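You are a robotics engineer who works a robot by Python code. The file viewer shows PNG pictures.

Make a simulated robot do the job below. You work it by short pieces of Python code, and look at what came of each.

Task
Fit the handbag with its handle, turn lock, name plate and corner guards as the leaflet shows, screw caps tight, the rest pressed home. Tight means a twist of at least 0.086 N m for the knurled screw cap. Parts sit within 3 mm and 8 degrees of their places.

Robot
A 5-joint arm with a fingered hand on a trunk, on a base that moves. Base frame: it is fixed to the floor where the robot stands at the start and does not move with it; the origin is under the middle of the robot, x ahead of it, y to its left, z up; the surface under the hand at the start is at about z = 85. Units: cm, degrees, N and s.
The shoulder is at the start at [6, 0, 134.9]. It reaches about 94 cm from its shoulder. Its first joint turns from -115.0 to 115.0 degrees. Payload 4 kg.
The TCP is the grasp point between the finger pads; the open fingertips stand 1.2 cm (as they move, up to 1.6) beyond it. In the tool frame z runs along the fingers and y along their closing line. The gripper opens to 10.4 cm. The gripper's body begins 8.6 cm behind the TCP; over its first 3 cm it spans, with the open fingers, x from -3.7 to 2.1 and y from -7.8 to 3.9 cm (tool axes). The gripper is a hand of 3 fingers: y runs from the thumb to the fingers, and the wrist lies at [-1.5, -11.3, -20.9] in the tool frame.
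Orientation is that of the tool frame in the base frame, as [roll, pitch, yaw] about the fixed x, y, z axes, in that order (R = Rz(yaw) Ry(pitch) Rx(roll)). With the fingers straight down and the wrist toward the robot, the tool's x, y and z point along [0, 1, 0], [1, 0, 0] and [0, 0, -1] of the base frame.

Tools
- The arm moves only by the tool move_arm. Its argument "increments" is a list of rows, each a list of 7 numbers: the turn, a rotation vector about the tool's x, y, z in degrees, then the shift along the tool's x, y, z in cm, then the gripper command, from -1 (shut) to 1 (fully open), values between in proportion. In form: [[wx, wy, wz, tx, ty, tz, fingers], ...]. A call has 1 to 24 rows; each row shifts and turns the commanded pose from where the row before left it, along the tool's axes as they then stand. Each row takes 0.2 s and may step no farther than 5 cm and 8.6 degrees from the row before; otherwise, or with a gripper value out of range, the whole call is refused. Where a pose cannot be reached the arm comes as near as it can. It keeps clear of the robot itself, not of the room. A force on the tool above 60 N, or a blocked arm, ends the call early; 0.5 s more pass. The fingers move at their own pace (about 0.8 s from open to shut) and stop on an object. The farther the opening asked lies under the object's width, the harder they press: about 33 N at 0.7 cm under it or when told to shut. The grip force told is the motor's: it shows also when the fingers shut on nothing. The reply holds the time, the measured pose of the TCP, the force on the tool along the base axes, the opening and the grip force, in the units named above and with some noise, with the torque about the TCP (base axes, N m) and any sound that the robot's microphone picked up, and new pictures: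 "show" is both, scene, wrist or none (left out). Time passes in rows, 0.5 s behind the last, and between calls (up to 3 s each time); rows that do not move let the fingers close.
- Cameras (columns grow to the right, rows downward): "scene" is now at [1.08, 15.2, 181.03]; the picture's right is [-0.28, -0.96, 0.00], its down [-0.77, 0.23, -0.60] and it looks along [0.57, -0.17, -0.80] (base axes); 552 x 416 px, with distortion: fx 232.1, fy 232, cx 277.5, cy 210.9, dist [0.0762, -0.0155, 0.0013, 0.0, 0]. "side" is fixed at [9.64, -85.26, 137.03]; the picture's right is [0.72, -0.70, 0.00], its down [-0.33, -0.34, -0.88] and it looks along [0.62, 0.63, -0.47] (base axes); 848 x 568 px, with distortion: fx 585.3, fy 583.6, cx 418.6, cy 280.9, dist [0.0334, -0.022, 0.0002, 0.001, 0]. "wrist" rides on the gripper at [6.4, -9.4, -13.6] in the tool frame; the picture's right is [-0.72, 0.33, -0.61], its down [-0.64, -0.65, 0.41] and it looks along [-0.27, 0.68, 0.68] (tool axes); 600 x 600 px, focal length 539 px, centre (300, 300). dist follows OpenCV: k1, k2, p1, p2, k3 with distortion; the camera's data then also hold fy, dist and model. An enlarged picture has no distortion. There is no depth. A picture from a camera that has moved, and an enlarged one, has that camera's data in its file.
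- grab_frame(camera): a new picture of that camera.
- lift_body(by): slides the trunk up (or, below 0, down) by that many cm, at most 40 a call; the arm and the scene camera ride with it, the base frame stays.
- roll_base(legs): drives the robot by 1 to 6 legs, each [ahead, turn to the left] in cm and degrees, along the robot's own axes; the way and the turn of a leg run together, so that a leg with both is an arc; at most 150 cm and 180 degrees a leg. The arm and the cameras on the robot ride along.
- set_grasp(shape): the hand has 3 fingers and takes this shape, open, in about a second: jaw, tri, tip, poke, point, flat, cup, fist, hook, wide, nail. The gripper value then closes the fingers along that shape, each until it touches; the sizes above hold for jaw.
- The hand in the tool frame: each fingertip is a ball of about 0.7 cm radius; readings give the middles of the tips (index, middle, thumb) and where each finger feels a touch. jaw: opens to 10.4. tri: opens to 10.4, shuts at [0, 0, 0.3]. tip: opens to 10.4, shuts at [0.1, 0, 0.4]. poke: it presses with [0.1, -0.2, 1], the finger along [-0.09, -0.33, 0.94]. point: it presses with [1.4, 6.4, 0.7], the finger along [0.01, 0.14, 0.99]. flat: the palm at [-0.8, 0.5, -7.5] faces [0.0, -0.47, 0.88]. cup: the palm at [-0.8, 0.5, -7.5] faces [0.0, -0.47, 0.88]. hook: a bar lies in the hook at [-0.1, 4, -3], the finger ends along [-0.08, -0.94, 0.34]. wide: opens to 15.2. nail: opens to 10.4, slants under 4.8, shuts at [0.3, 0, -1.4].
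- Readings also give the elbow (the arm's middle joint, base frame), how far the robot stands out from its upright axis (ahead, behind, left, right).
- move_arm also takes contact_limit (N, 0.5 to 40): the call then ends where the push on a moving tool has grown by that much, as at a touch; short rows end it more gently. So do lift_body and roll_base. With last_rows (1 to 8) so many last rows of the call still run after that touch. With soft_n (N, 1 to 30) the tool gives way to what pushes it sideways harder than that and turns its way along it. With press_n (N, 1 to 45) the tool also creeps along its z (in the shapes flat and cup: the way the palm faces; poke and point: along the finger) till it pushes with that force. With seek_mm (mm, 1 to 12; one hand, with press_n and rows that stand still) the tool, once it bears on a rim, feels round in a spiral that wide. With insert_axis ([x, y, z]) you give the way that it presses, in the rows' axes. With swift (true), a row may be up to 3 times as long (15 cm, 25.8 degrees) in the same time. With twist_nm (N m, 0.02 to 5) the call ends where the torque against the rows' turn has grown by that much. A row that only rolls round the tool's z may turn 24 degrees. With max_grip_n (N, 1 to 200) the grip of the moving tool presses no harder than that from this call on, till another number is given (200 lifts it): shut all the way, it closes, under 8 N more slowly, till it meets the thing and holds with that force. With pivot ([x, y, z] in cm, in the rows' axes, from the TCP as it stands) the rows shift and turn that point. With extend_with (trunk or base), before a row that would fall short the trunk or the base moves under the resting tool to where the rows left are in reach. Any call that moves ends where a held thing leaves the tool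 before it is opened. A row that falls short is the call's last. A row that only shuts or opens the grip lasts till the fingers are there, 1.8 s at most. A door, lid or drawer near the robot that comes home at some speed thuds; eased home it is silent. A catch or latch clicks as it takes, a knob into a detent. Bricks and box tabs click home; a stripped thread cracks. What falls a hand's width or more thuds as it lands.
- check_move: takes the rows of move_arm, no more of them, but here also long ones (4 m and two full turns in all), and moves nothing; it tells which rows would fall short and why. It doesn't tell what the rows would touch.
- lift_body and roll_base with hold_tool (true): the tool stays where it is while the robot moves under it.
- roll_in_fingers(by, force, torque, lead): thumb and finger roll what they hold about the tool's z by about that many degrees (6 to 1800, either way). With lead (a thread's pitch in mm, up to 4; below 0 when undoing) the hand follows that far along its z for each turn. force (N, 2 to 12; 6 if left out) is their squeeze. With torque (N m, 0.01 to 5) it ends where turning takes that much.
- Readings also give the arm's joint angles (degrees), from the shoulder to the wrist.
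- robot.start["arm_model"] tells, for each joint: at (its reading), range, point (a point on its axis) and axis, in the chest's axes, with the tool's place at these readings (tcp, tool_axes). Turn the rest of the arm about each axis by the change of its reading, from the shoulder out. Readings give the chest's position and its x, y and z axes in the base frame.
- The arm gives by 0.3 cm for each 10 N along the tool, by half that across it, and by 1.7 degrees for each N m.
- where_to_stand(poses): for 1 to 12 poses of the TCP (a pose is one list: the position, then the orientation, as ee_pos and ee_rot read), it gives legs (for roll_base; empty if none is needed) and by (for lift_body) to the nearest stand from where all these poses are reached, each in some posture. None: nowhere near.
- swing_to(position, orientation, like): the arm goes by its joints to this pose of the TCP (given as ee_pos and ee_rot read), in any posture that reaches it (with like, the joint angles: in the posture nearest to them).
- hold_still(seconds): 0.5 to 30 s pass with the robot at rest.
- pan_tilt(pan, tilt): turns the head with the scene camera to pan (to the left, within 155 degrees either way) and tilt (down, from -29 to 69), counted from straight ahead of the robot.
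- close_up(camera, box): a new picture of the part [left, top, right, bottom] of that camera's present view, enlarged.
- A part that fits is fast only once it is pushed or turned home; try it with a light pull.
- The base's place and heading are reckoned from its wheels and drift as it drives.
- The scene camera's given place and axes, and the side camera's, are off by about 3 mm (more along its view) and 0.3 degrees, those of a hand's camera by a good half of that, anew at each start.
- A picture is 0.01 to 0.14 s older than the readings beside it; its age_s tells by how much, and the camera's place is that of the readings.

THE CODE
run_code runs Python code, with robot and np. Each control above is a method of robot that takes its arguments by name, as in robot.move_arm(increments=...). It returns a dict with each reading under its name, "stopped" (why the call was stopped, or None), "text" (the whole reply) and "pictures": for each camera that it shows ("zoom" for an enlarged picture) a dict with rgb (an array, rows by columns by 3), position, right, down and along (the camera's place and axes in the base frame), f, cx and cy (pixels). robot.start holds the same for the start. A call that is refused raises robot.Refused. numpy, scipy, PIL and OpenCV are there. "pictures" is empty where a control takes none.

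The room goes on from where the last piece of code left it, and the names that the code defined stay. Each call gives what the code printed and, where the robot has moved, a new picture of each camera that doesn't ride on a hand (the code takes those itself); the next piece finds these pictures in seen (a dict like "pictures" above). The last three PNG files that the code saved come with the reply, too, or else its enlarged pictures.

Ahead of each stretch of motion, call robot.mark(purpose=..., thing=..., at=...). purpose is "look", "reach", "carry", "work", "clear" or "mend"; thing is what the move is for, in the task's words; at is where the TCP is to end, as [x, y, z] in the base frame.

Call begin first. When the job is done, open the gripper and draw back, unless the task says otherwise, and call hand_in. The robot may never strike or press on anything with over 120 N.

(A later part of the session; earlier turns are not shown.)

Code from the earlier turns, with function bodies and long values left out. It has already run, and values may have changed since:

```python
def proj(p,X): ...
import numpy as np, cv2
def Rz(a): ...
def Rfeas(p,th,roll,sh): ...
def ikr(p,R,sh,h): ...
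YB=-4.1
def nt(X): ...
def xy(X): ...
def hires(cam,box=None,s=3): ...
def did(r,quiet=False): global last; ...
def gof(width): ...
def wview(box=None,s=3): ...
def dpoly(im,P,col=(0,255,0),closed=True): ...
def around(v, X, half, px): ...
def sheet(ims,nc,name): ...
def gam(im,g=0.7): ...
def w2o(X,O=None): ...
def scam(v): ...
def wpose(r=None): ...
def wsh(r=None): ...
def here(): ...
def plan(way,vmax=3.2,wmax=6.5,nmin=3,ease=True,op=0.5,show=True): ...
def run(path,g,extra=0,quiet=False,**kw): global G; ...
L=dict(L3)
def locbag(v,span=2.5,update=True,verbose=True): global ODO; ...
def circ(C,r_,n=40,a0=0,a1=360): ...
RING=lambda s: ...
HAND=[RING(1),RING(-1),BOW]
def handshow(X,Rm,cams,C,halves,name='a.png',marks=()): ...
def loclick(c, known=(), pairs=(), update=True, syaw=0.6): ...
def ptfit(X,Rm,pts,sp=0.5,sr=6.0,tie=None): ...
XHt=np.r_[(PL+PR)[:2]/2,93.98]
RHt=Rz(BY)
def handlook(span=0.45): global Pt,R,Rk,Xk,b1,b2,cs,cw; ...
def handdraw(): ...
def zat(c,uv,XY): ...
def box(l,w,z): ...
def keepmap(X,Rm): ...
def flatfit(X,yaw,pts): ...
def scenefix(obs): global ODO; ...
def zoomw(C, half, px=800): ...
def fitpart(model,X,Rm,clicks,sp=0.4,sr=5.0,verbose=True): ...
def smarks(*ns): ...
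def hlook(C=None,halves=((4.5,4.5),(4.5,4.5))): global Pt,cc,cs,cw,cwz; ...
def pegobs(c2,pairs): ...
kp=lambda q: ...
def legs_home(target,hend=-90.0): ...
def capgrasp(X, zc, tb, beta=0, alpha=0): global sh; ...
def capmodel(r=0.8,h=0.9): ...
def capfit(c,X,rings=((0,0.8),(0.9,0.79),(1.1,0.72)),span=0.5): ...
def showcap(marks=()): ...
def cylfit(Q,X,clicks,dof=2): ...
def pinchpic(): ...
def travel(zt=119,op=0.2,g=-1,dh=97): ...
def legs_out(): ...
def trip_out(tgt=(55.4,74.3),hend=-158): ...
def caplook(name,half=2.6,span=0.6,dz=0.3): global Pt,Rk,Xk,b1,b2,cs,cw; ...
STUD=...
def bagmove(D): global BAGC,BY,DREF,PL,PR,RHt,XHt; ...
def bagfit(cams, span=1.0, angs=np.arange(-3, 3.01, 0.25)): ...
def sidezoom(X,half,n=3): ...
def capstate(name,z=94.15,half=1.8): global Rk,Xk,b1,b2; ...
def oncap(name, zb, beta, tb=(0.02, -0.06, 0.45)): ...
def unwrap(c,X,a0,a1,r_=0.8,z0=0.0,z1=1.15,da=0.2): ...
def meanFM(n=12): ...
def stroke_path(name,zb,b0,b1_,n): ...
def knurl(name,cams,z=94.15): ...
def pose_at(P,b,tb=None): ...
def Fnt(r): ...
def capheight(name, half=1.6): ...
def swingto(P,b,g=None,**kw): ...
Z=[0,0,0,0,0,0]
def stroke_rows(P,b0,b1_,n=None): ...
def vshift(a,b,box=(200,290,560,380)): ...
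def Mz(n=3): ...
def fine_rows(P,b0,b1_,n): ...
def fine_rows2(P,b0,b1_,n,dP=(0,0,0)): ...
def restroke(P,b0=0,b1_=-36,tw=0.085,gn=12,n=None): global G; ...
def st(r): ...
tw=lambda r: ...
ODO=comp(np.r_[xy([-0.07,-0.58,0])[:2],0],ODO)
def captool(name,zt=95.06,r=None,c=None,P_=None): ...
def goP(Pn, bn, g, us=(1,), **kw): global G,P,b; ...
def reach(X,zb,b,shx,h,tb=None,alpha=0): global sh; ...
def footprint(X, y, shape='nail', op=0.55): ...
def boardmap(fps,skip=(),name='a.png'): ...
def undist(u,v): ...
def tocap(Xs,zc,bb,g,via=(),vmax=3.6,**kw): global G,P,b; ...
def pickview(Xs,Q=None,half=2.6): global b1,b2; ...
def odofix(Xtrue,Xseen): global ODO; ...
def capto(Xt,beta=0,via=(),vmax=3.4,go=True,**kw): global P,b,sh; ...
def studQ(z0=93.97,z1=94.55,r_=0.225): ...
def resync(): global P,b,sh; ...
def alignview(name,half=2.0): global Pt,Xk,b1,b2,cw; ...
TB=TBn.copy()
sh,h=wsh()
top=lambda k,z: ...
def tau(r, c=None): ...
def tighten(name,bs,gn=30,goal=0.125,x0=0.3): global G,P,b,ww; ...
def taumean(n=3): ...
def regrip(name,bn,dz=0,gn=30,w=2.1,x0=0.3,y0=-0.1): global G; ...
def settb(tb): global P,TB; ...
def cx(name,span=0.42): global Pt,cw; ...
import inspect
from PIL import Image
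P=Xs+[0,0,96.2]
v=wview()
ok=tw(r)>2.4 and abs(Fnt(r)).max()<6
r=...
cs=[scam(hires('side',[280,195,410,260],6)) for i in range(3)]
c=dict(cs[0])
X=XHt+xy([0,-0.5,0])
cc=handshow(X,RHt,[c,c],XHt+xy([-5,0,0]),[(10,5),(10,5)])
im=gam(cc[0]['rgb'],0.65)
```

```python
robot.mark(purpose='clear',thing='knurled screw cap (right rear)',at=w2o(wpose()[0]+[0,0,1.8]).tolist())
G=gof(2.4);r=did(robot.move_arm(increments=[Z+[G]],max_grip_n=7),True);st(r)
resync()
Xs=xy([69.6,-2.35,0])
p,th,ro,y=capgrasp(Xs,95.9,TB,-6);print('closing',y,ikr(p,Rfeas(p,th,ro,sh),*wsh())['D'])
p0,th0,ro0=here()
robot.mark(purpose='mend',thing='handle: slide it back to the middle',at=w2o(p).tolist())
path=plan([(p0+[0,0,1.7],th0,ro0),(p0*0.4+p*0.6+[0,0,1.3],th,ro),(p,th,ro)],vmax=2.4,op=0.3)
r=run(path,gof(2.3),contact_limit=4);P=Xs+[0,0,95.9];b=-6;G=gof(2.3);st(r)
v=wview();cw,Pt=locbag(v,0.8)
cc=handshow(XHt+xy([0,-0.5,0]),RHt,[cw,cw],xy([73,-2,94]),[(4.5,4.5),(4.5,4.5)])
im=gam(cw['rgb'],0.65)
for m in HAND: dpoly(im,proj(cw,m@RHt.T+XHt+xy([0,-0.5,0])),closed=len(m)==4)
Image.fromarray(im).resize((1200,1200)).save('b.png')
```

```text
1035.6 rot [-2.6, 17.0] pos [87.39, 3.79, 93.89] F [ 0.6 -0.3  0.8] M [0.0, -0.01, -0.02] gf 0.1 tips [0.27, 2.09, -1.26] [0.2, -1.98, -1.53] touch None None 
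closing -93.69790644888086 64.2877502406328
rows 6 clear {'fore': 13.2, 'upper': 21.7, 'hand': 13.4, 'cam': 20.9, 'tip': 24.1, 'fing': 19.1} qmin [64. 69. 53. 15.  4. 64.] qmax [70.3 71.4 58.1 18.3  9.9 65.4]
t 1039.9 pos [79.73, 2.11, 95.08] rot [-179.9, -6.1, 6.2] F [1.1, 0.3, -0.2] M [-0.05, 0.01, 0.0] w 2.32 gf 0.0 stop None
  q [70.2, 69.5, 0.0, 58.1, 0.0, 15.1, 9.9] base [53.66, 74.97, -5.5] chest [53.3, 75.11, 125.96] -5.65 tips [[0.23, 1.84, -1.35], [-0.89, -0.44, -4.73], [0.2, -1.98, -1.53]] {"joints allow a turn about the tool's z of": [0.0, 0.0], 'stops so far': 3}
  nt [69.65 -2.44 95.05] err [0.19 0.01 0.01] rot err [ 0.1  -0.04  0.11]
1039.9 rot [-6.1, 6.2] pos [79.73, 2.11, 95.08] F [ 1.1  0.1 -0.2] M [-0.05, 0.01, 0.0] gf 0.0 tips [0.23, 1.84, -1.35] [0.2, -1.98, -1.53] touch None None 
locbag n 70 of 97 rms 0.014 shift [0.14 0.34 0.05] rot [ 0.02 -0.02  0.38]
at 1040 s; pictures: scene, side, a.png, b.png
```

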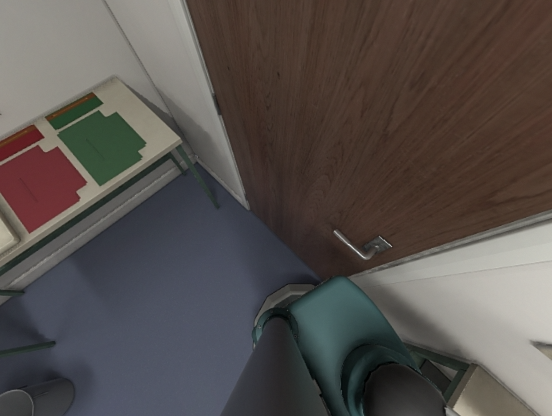

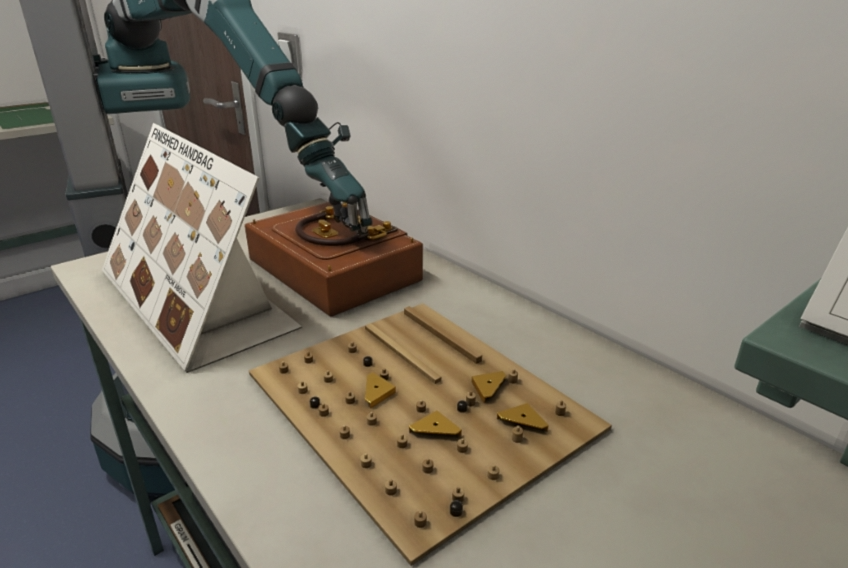

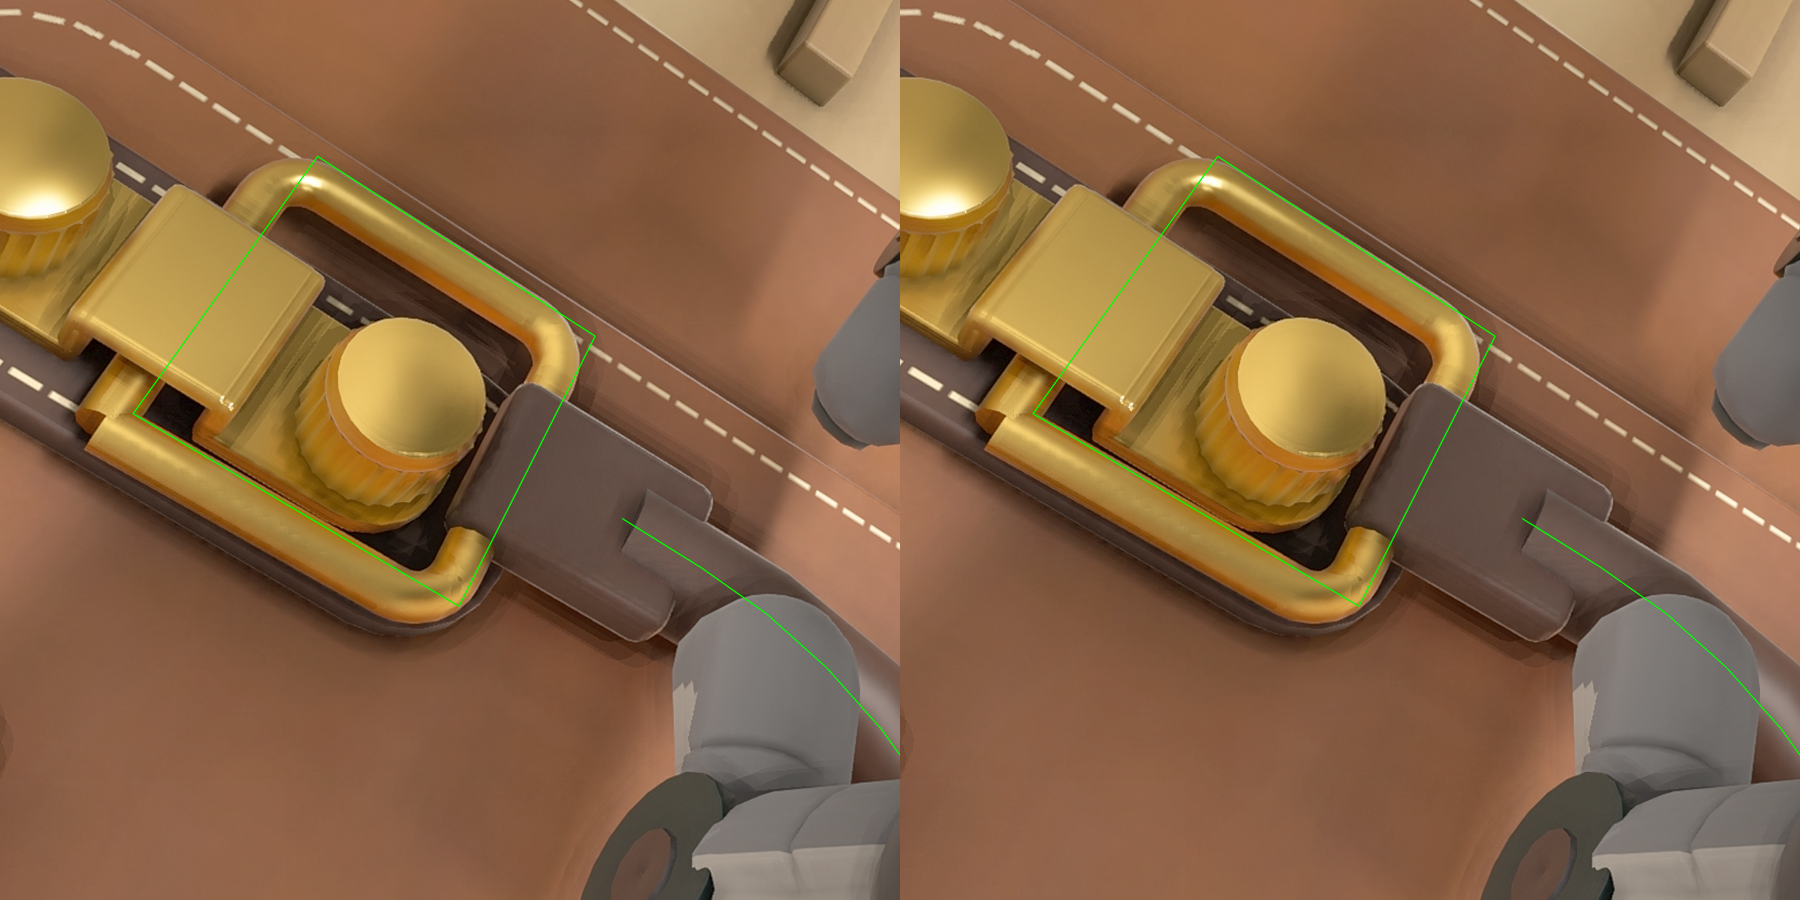

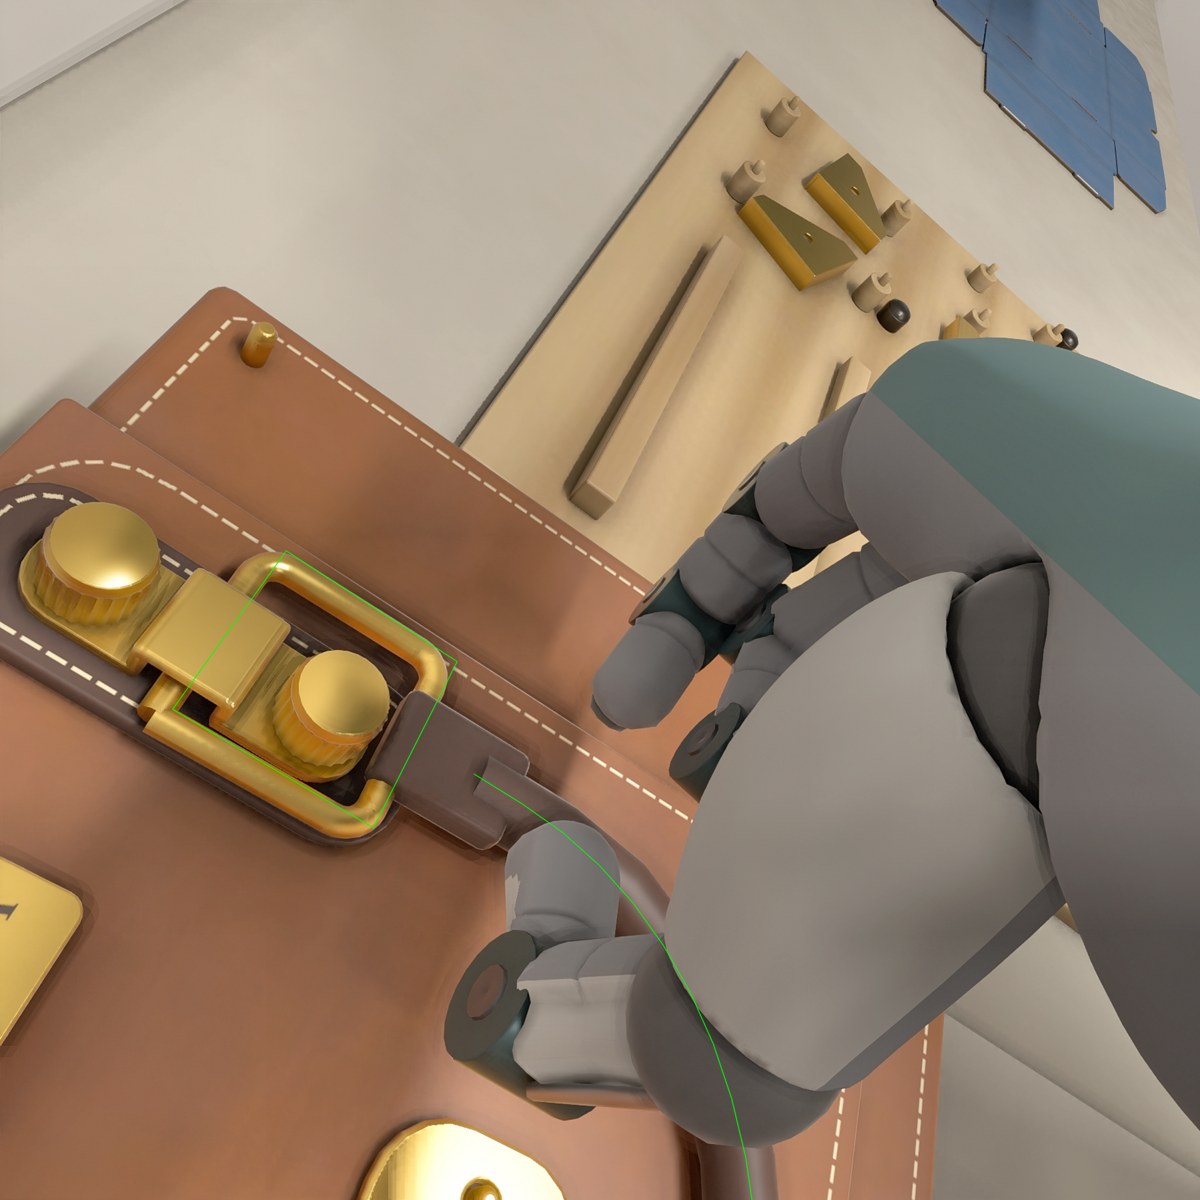

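```python
def rect(c,C,half,z,px=900):
    # top view (n up, t left) of plane z round C (nt)
    g=(np.arange(px)+0.5)/px*2*half-half
    N,T=np.meshgrid(C[0]-g,C[1]-g,indexing='ij');Q=np.stack([N,T,0*N+z],-1)@Rz(YB).T
    m=proj(c,Q).astype(np.float32);im=gam(cv2.remap(c['rgb'],m[...,0],m[...,1],cv2.INTER_CUBIC),0.65).copy()
    f=lambda q:np.stack([(C[1]-np.asarray(q)[...,1]+half)/(2*half)*px,(C[0]-np.asarray(q)[...,0]+half)/(2*half)*px],-1)
    return im,f
def ringshow(c,side,half=3.0):
    S=nt(STUD[side+'F']+STUD[side+'B'])/2;C=S[:2]+[-2,0]
    im,f=rect(c,C,half,94.05)
    for k in (side+'F',side+'B'): dpoly(im,f(nt(circ(np.r_[STUD[k][:2],94.05],0.8))),(0,255,255))
    dpoly(im,f(np.array([[S[0],S[1]+3],[S[0],S[1]-3]])),(0,255,0));dpoly(im,f(np.array([[S[0]+1,S[1]],[S[0]-5,S[1]]])),(0,255,0))
    for d in (-1.77,1.77): dpoly(im,f(np.array([[S[0]+1,S[1]+d],[S[0]-5,S[1]+d]])),(255,0,0))
    dpoly(im,f(np.array([[S[0]-3.48,S[1]+3],[S[0]-3.48,S[1]-3]])),(255,0,0))
    return im
cs=[scam(hires('side',[280,195,410,260],6)) for i in range(3)];c=dict(cs[0]);c['rgb']=np.mean([k['rgb'] for k in cs],0).astype(np.uint8)
sheet([ringshow(cw,'R'),ringshow(c,'R'),ringshow(c,'L')],3,'a.png')
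print(nt(Pt+wpose()[1]@TB),nt(P))
```

```text
[69.93 -2.   95.96] [69.6  -2.35 95.9 ]
at 1040 s; pictures: none, as the robot has not moved
```

```python
sheet([ringshow(cw,'R'),ringshow(c,'R'),ringshow(c,'L')],3,'ring1.png')
```

```text
at 1040 s; pictures: none, as the robot has not moved
```

```python
ims=[ringshow(cw,'R'),ringshow(c,'R'),ringshow(c,'L')];print([i.shape for i in ims],ims[0].dtype)
Image.fromarray(np.hstack(ims)).resize((1950,650)).save('ring2.png')
```

```text
[(900, 900, 3), (900, 900, 3), (900, 900, 3)] uint8
at 1040 s; pictures: ring2.png
```

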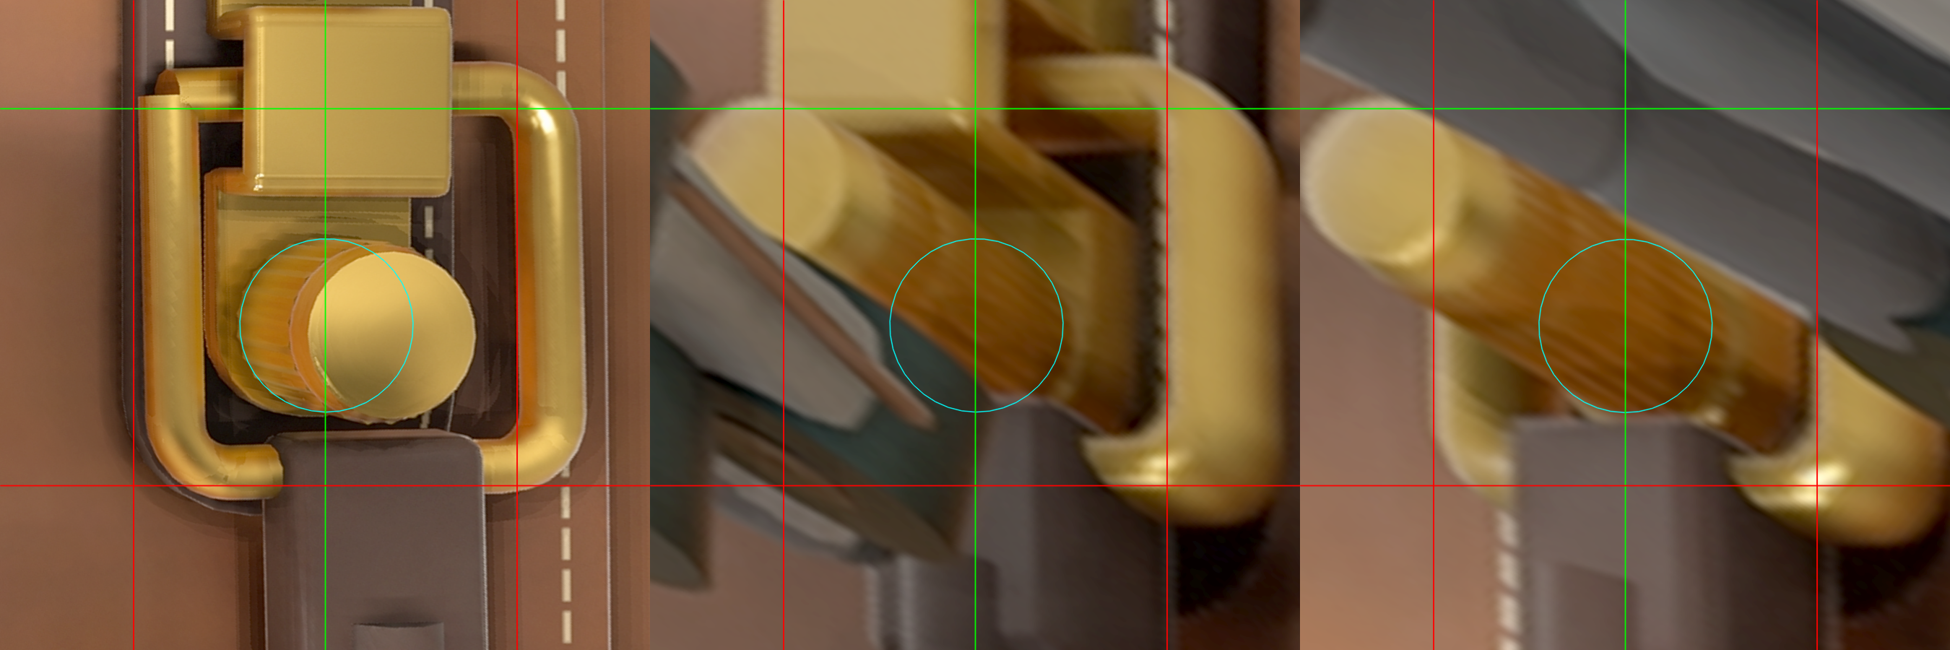

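```python
resync();print(nt(P))
P0=P.copy()
r=goP(xy([69.65,-1.85,94.12]),-6,gof(2.3),(0.35,0.7,1),contact_limit=2.5)
if not r['stopped']:
    r=goP(P+xy([0,0.68,0]),-6,G,(0.5,1),contact_limit=4)
v=wview();cw,Pt=locbag(v,0.5);print(nt(Pt+wpose()[1]@TB),nt(P))
Image.fromarray(np.hstack([ringshow(cw,'R'),gam(around(cw,xy([69.7,-1.8,94.1]),(3,3),900)['rgb'],0.65)])).resize((1600,800)).save('ring3.png')
```

```text
[69.93 -2.   95.91]
1041.2 rot [-5.8, 6.2] pos [79.39, 2.15, 93.27] F [1.  0.4 0.8] M [0.04, 0.02, 0.0] gf 0.1 tips [0.23, 1.84, -1.35] [0.2, -1.98, -1.53] touch None None 
1042.0 rot [-5.8, 6.2] pos [79.21, 2.83, 93.14] F [ 0.8 -0.5  0.3] M [-0.01, -0.03, -0.02] gf 0.1 tips [0.23, 1.84, -1.35] [0.2, -1.98, -1.53] touch None None 
Traceback (most recent call last):
  File "code339", line 7, in <module>
    v=wview();cw,Pt=locbag(v,0.5);print(nt(Pt+wpose()[1]@TB),nt(P))
                    ~~~~~~^^^^^^^
  File "code336", line 4, in rect
    g=(np.arange(px)+0.5)/px*2*half-half
      ~~~~~~~~~~~~~~~~~~~~~~~~^~~~~
ValueError: operands could not be broadcast together with shapes (900,) (2,)
at 1042 s; pictures: scene, side, 5613_zoom.png, 5614_zoom.png, 5615_zoom.png
```

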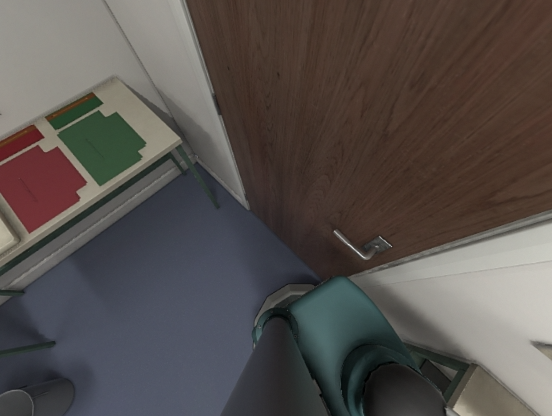

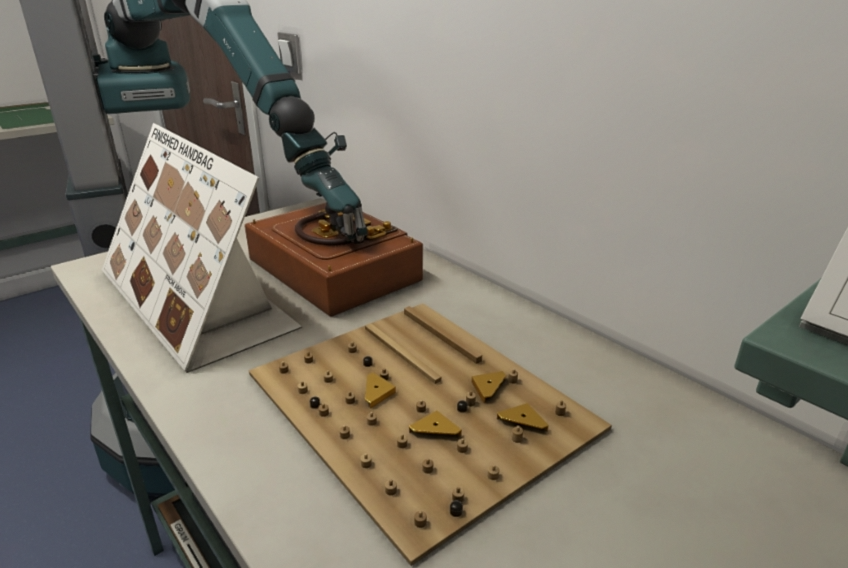

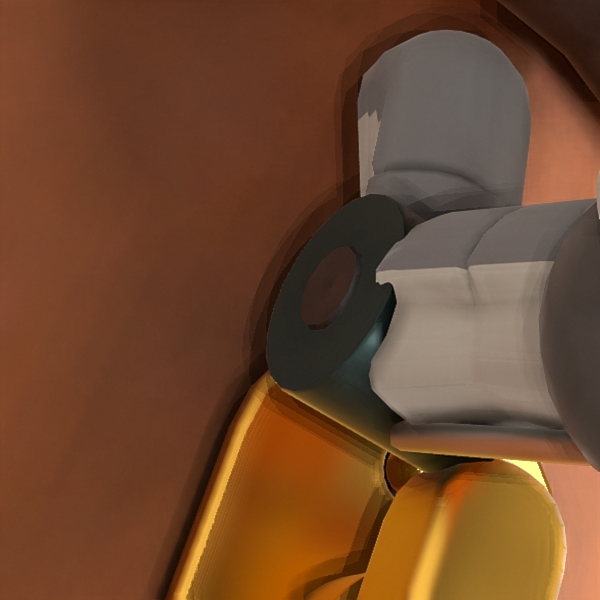

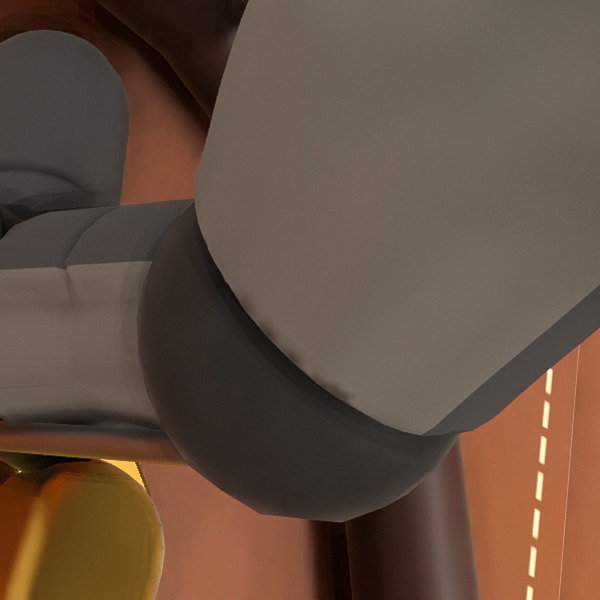

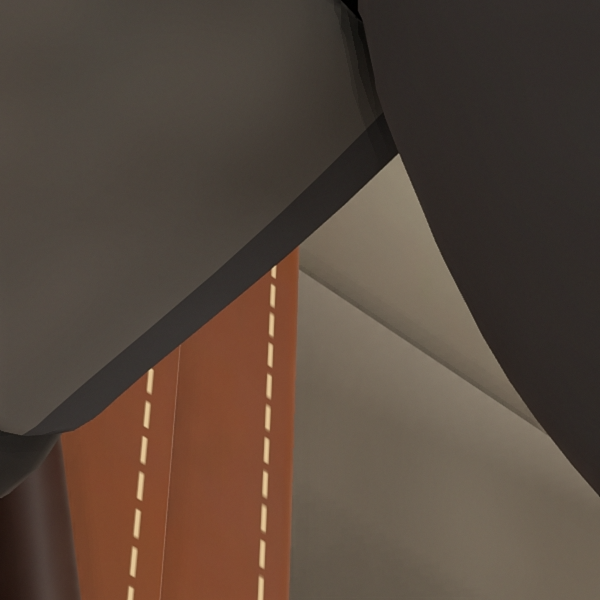

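```python
topv=rect
import gc,types,dis,linecache
olds=[o for o in gc.get_objects() if isinstance(o,types.FunctionType) and o.__name__=='rect'];print(olds,[o.__code__.co_filename for o in olds])
users=[k for k,o in list(globals().items()) if isinstance(o,types.FunctionType) and 'rect' in o.__code__.co_names];print(users)
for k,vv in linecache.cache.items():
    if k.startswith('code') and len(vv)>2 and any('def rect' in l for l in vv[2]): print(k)
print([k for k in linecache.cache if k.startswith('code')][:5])
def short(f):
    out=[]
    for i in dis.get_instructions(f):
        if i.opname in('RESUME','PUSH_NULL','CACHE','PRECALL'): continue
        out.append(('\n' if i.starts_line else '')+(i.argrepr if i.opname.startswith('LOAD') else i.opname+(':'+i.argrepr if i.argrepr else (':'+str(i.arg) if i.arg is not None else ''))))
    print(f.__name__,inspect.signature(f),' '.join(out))
for u in users:
    if u!='ringshow': short(globals()[u])
```

```text
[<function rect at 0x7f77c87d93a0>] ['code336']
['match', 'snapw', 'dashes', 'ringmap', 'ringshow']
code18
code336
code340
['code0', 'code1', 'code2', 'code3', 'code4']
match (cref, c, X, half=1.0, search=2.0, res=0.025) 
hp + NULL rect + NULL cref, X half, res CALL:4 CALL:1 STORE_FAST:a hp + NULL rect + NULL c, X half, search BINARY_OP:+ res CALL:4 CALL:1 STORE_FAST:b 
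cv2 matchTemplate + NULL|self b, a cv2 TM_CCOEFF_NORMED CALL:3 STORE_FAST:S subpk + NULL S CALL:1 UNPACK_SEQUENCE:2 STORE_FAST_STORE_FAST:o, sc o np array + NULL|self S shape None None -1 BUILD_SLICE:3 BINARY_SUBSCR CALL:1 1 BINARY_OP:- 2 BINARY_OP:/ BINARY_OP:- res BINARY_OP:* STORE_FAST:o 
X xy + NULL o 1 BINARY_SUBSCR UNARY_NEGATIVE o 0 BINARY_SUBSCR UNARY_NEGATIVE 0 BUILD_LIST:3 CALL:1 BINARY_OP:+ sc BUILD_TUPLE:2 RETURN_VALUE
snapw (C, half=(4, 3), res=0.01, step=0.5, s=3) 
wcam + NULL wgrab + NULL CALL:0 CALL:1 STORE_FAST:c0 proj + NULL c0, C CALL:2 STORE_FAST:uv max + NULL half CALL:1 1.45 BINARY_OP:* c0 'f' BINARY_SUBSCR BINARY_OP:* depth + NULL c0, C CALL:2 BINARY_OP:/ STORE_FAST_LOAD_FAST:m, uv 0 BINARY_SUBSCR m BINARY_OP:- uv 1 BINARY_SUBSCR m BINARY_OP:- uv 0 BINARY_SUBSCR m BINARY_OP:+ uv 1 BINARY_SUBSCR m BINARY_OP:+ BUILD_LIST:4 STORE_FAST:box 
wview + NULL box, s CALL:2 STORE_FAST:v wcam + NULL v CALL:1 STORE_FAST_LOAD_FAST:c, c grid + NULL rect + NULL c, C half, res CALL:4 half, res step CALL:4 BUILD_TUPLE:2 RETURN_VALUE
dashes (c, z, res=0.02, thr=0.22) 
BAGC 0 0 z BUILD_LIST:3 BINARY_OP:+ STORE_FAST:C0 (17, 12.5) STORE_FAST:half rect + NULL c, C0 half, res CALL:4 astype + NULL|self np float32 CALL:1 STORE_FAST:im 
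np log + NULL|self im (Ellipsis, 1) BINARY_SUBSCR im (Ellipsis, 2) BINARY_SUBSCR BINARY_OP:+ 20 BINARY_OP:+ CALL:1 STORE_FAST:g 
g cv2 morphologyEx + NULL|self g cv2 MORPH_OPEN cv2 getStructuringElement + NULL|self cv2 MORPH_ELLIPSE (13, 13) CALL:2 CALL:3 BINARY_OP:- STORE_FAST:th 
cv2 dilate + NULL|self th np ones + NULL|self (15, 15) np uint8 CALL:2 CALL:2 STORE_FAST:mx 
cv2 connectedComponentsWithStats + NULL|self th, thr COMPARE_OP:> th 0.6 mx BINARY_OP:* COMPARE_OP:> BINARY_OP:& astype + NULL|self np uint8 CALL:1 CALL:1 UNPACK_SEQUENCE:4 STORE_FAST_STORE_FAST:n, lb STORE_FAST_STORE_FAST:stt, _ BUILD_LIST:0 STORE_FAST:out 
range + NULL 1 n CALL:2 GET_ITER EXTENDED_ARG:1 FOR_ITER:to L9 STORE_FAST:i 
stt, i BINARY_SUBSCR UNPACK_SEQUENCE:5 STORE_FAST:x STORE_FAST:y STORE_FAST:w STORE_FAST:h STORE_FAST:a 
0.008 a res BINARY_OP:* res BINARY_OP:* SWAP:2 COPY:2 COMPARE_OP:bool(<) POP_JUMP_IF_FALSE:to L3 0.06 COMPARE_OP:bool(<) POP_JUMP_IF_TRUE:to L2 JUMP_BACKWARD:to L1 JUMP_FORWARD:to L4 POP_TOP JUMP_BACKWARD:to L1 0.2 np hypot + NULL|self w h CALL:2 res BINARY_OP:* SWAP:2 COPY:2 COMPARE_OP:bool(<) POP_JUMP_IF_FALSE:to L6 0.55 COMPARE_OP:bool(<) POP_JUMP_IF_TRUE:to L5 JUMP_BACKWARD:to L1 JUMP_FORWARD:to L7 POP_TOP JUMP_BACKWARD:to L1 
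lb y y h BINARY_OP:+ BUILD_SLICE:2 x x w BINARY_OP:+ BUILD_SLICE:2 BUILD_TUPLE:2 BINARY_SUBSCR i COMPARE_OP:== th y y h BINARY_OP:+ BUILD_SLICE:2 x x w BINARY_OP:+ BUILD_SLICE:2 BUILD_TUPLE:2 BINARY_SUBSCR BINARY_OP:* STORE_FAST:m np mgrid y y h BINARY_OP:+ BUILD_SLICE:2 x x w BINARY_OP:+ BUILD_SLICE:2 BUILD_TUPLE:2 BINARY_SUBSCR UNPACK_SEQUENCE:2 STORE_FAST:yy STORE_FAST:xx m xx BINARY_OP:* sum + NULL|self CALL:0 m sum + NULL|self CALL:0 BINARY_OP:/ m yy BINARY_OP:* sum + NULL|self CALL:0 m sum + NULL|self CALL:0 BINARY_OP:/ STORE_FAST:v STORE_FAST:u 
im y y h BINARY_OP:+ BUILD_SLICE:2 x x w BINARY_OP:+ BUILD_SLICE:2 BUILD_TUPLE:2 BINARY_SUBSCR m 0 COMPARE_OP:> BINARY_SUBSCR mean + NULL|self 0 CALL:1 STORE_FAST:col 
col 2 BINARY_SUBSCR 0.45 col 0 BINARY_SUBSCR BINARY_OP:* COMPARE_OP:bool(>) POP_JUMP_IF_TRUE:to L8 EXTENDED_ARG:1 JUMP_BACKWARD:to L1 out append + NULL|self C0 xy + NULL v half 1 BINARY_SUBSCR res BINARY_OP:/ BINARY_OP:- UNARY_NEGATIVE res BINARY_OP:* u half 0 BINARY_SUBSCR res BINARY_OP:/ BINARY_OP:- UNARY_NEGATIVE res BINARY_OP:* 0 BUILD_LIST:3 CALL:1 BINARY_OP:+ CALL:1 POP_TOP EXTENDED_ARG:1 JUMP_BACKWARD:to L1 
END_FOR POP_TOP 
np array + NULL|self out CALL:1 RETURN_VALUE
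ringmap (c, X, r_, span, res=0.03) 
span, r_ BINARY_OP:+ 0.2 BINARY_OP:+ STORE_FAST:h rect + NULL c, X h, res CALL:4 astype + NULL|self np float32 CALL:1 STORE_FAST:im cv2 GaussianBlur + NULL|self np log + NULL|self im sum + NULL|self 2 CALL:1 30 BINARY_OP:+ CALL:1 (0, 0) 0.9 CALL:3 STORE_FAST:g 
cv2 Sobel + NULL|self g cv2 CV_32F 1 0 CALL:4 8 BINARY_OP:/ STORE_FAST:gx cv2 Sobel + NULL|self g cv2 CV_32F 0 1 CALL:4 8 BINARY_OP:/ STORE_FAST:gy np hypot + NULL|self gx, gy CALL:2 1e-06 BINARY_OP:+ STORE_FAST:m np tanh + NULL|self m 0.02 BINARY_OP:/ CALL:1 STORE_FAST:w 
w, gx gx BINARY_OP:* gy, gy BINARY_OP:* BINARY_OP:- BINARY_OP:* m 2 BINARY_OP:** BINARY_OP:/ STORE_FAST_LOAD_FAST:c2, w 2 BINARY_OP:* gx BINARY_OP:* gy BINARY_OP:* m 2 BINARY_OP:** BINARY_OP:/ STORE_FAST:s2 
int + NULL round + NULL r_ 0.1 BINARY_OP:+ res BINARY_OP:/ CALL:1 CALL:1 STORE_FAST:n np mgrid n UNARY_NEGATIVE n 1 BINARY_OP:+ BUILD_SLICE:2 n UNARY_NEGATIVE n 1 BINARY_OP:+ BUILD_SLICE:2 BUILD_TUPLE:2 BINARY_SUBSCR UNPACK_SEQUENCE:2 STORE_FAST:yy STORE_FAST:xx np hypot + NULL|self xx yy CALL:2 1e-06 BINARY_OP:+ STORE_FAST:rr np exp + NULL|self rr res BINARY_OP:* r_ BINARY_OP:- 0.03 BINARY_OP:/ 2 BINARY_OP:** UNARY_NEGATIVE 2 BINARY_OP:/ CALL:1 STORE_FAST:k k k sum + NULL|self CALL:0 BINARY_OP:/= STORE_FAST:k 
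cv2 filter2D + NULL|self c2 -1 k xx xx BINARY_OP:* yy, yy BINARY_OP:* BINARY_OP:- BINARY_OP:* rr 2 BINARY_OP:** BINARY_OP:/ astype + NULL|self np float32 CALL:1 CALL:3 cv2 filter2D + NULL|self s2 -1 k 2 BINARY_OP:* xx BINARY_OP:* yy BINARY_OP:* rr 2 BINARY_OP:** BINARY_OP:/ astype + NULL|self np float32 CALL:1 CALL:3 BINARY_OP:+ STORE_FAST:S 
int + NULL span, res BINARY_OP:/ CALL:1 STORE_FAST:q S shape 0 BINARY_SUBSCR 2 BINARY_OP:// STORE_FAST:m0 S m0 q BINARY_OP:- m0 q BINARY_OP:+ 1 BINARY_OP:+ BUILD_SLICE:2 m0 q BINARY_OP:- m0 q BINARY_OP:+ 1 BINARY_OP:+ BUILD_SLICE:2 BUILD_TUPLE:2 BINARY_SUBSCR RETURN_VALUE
at 1042 s; pictures: none, as the robot has not moved
```

```python
ls=linecache.cache['code18'][2]
i=[k for k,l in enumerate(ls) if l.startswith('def rect')][0];j=i+1
while j<len(ls) and ls[j].startswith(' '): j+=1
src=''.join(l if l.endswith('\n') else l+'\n' for l in ls[i:j]);print(src)
exec(src)
def ringshow(c,side,half=3.0):
    S=nt(STUD[side+'F']+STUD[side+'B'])/2;C=S[:2]+[-2,0]
    im,f=topv(c,C,half,94.05)
    for k in (side+'F',side+'B'): dpoly(im,f(nt(circ(np.r_[STUD[k][:2],94.05],0.8))),(0,255,255))
    dpoly(im,f(np.array([[S[0],S[1]+3],[S[0],S[1]-3]])),(0,255,0));dpoly(im,f(np.array([[S[0]+1,S[1]],[S[0]-5,S[1]]])),(0,255,0))
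    for d in (-1.77,1.77): dpoly(im,f(np.array([[S[0]+1,S[1]+d],[S[0]-5,S[1]+d]])),(255,0,0))
    dpoly(im,f(np.array([[S[0]-3.48,S[1]+3],[S[0]-3.48,S[1]-3]])),(255,0,0))
    return im
def src_of(name):
    out=None
    for k in sorted([k for k in linecache.cache if k.startswith('code')],key=lambda s:int(s[4:])):
        ls=linecache.cache[k][2]
        for i,l in enumerate(ls):
            if l.startswith('def '+name+'('):
                j=i+1
                while j<len(ls) and ls[j].startswith(' '): j+=1
                out=''.join(x if x.endswith('\n') else x+'\n' for x in ls[i:j])
    return out
cw,Pt=locbag(v,0.5);print(nt(Pt+wpose()[1]@TB),nt(P))
Image.fromarray(np.hstack([ringshow(cw,'R'),gam(around(cw,xy([69.7,-1.8,94.1]),(3,3),900)['rgb'],0.65)])).resize((1600,800)).save('ring3.png')
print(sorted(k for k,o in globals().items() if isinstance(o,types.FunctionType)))
```

```text
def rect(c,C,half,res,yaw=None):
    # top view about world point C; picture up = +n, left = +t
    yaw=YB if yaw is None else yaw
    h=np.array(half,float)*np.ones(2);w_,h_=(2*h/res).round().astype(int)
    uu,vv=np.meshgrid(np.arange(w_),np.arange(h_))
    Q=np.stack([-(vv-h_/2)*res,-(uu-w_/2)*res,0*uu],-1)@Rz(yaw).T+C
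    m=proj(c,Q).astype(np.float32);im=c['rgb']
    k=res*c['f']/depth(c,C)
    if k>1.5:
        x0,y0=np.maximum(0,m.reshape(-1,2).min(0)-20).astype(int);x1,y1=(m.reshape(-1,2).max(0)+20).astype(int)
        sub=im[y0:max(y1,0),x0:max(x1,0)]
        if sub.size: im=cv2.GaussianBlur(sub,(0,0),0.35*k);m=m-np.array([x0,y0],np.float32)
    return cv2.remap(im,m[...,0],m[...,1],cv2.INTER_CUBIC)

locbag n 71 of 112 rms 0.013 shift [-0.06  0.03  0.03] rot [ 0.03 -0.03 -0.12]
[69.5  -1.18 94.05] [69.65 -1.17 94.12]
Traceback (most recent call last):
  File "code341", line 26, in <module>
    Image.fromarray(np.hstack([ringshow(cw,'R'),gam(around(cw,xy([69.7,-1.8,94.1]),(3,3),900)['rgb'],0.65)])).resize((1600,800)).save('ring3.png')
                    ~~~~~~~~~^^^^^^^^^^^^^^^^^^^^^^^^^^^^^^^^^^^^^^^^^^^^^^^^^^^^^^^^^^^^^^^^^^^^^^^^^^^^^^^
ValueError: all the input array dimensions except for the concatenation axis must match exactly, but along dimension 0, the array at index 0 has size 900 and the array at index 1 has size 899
at 1042 s; pictures: none, as the robot has not moved
```

```python
def hs(ims,name,h=800):
    o=[cv2.resize(np.ascontiguousarray(i),(int(round(i.shape[1]*h/i.shape[0])),h),interpolation=cv2.INTER_AREA if i.shape[0]>h else cv2.INTER_CUBIC) for i in ims]
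    Image.fromarray(np.hstack(o)).save(name)
hs([ringshow(cw,'R'),gam(around(cw,xy([69.7,-1.8,94.1]),(3,3),900)['rgb'],0.65)],'ring3.png')
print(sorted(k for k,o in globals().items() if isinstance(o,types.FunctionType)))
```

```text
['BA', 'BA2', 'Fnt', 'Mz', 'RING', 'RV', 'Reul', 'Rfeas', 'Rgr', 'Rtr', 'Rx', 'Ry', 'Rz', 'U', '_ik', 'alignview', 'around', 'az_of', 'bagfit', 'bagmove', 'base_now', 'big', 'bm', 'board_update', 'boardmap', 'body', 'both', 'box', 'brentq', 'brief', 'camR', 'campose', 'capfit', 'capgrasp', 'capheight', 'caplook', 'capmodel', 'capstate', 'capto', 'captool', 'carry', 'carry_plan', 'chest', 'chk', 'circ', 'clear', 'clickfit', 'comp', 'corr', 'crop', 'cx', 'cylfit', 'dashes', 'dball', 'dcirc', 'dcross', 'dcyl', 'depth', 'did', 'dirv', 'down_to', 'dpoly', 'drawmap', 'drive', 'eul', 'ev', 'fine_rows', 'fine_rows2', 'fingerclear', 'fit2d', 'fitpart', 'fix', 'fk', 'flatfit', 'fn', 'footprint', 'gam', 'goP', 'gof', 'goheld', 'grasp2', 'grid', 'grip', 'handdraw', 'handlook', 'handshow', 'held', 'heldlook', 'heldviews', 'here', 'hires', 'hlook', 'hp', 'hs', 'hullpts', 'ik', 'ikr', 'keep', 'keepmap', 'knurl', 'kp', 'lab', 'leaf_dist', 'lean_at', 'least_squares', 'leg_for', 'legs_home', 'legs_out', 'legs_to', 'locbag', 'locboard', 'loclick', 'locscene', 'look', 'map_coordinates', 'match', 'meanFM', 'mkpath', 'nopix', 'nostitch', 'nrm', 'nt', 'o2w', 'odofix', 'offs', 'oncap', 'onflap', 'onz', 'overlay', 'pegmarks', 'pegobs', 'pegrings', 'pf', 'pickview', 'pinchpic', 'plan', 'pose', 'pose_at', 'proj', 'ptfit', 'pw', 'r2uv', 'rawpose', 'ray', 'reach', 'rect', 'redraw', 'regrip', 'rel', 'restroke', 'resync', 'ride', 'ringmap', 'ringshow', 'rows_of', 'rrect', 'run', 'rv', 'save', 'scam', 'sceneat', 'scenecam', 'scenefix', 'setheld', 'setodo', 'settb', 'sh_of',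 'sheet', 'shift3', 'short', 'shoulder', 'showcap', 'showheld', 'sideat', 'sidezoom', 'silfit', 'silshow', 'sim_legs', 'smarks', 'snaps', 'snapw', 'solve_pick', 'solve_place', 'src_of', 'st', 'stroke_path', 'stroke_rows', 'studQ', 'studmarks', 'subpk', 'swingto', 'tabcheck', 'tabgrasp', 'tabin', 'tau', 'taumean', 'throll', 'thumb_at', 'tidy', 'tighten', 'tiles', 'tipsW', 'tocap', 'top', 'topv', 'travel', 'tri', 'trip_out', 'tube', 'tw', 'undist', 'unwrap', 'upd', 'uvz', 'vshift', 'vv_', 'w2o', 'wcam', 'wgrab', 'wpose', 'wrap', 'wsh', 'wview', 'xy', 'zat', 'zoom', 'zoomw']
at 1042 s; pictures: ring3.png
```

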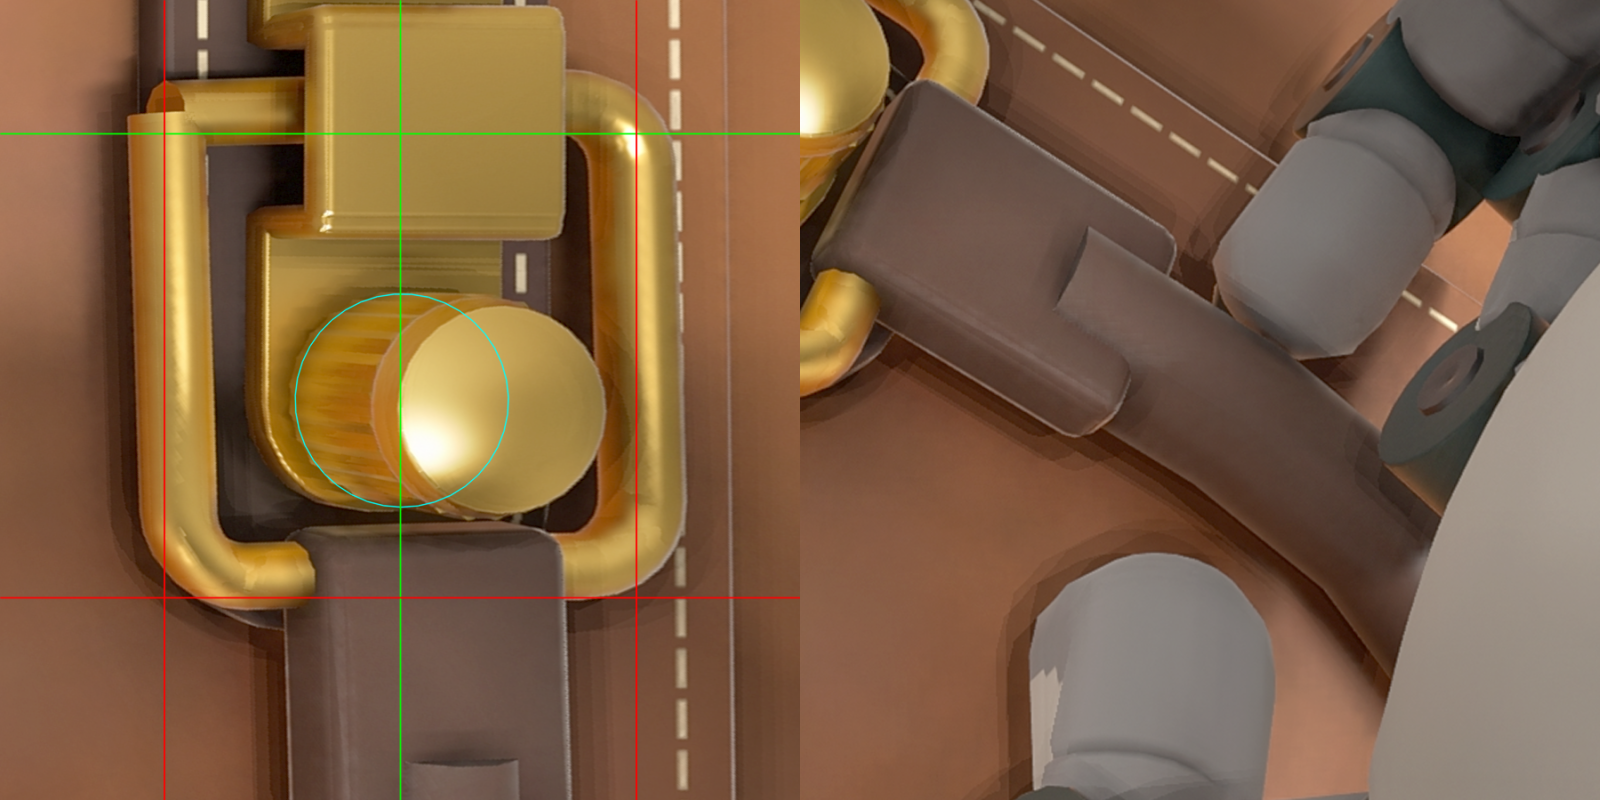

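```python
r=goP(P+xy([-0.08,0.12,0]),-6,G,(0.5,1),contact_limit=4)
v=wview();cw,Pt=locbag(v,0.5);print(nt(Pt+wpose()[1]@TB),nt(P))
cs=[scam(hires('side',[280,195,410,260],6)) for i in range(3)];c=dict(cs[0]);c['rgb']=np.mean([k['rgb'] for k in cs],0).astype(np.uint8)
c2=around(c,XHt+xy([-5,0,0]),(10,5),1600);im=gam(c2['rgb'],0.65)
for m in HAND: dpoly(im,proj(c2,m@RHt.T+XHt),closed=len(m)==4)
hs([ringshow(cw,'R'),im],'ring4.png',650)
```

```text
1042.6 rot [-5.8, 6.2] pos [79.11, 2.88, 93.26] F [ 1.  -0.9 -0.1] M [-0.01, 0.0, -0.03] gf 0.2 tips [0.23, 1.84, -1.35] [0.21, -1.87, -1.49] touch [None, None, [-0.6, -4.78, -2.29]] None 
locbag n 74 of 120 rms 0.014 shift [ 0.    0.02 -0.01] rot [ 0.04 -0.03  0.07]
[69.4  -1.12 94.13] [69.57 -1.05 94.12]
at 1043 s; pictures: scene, side, ring4.png
```

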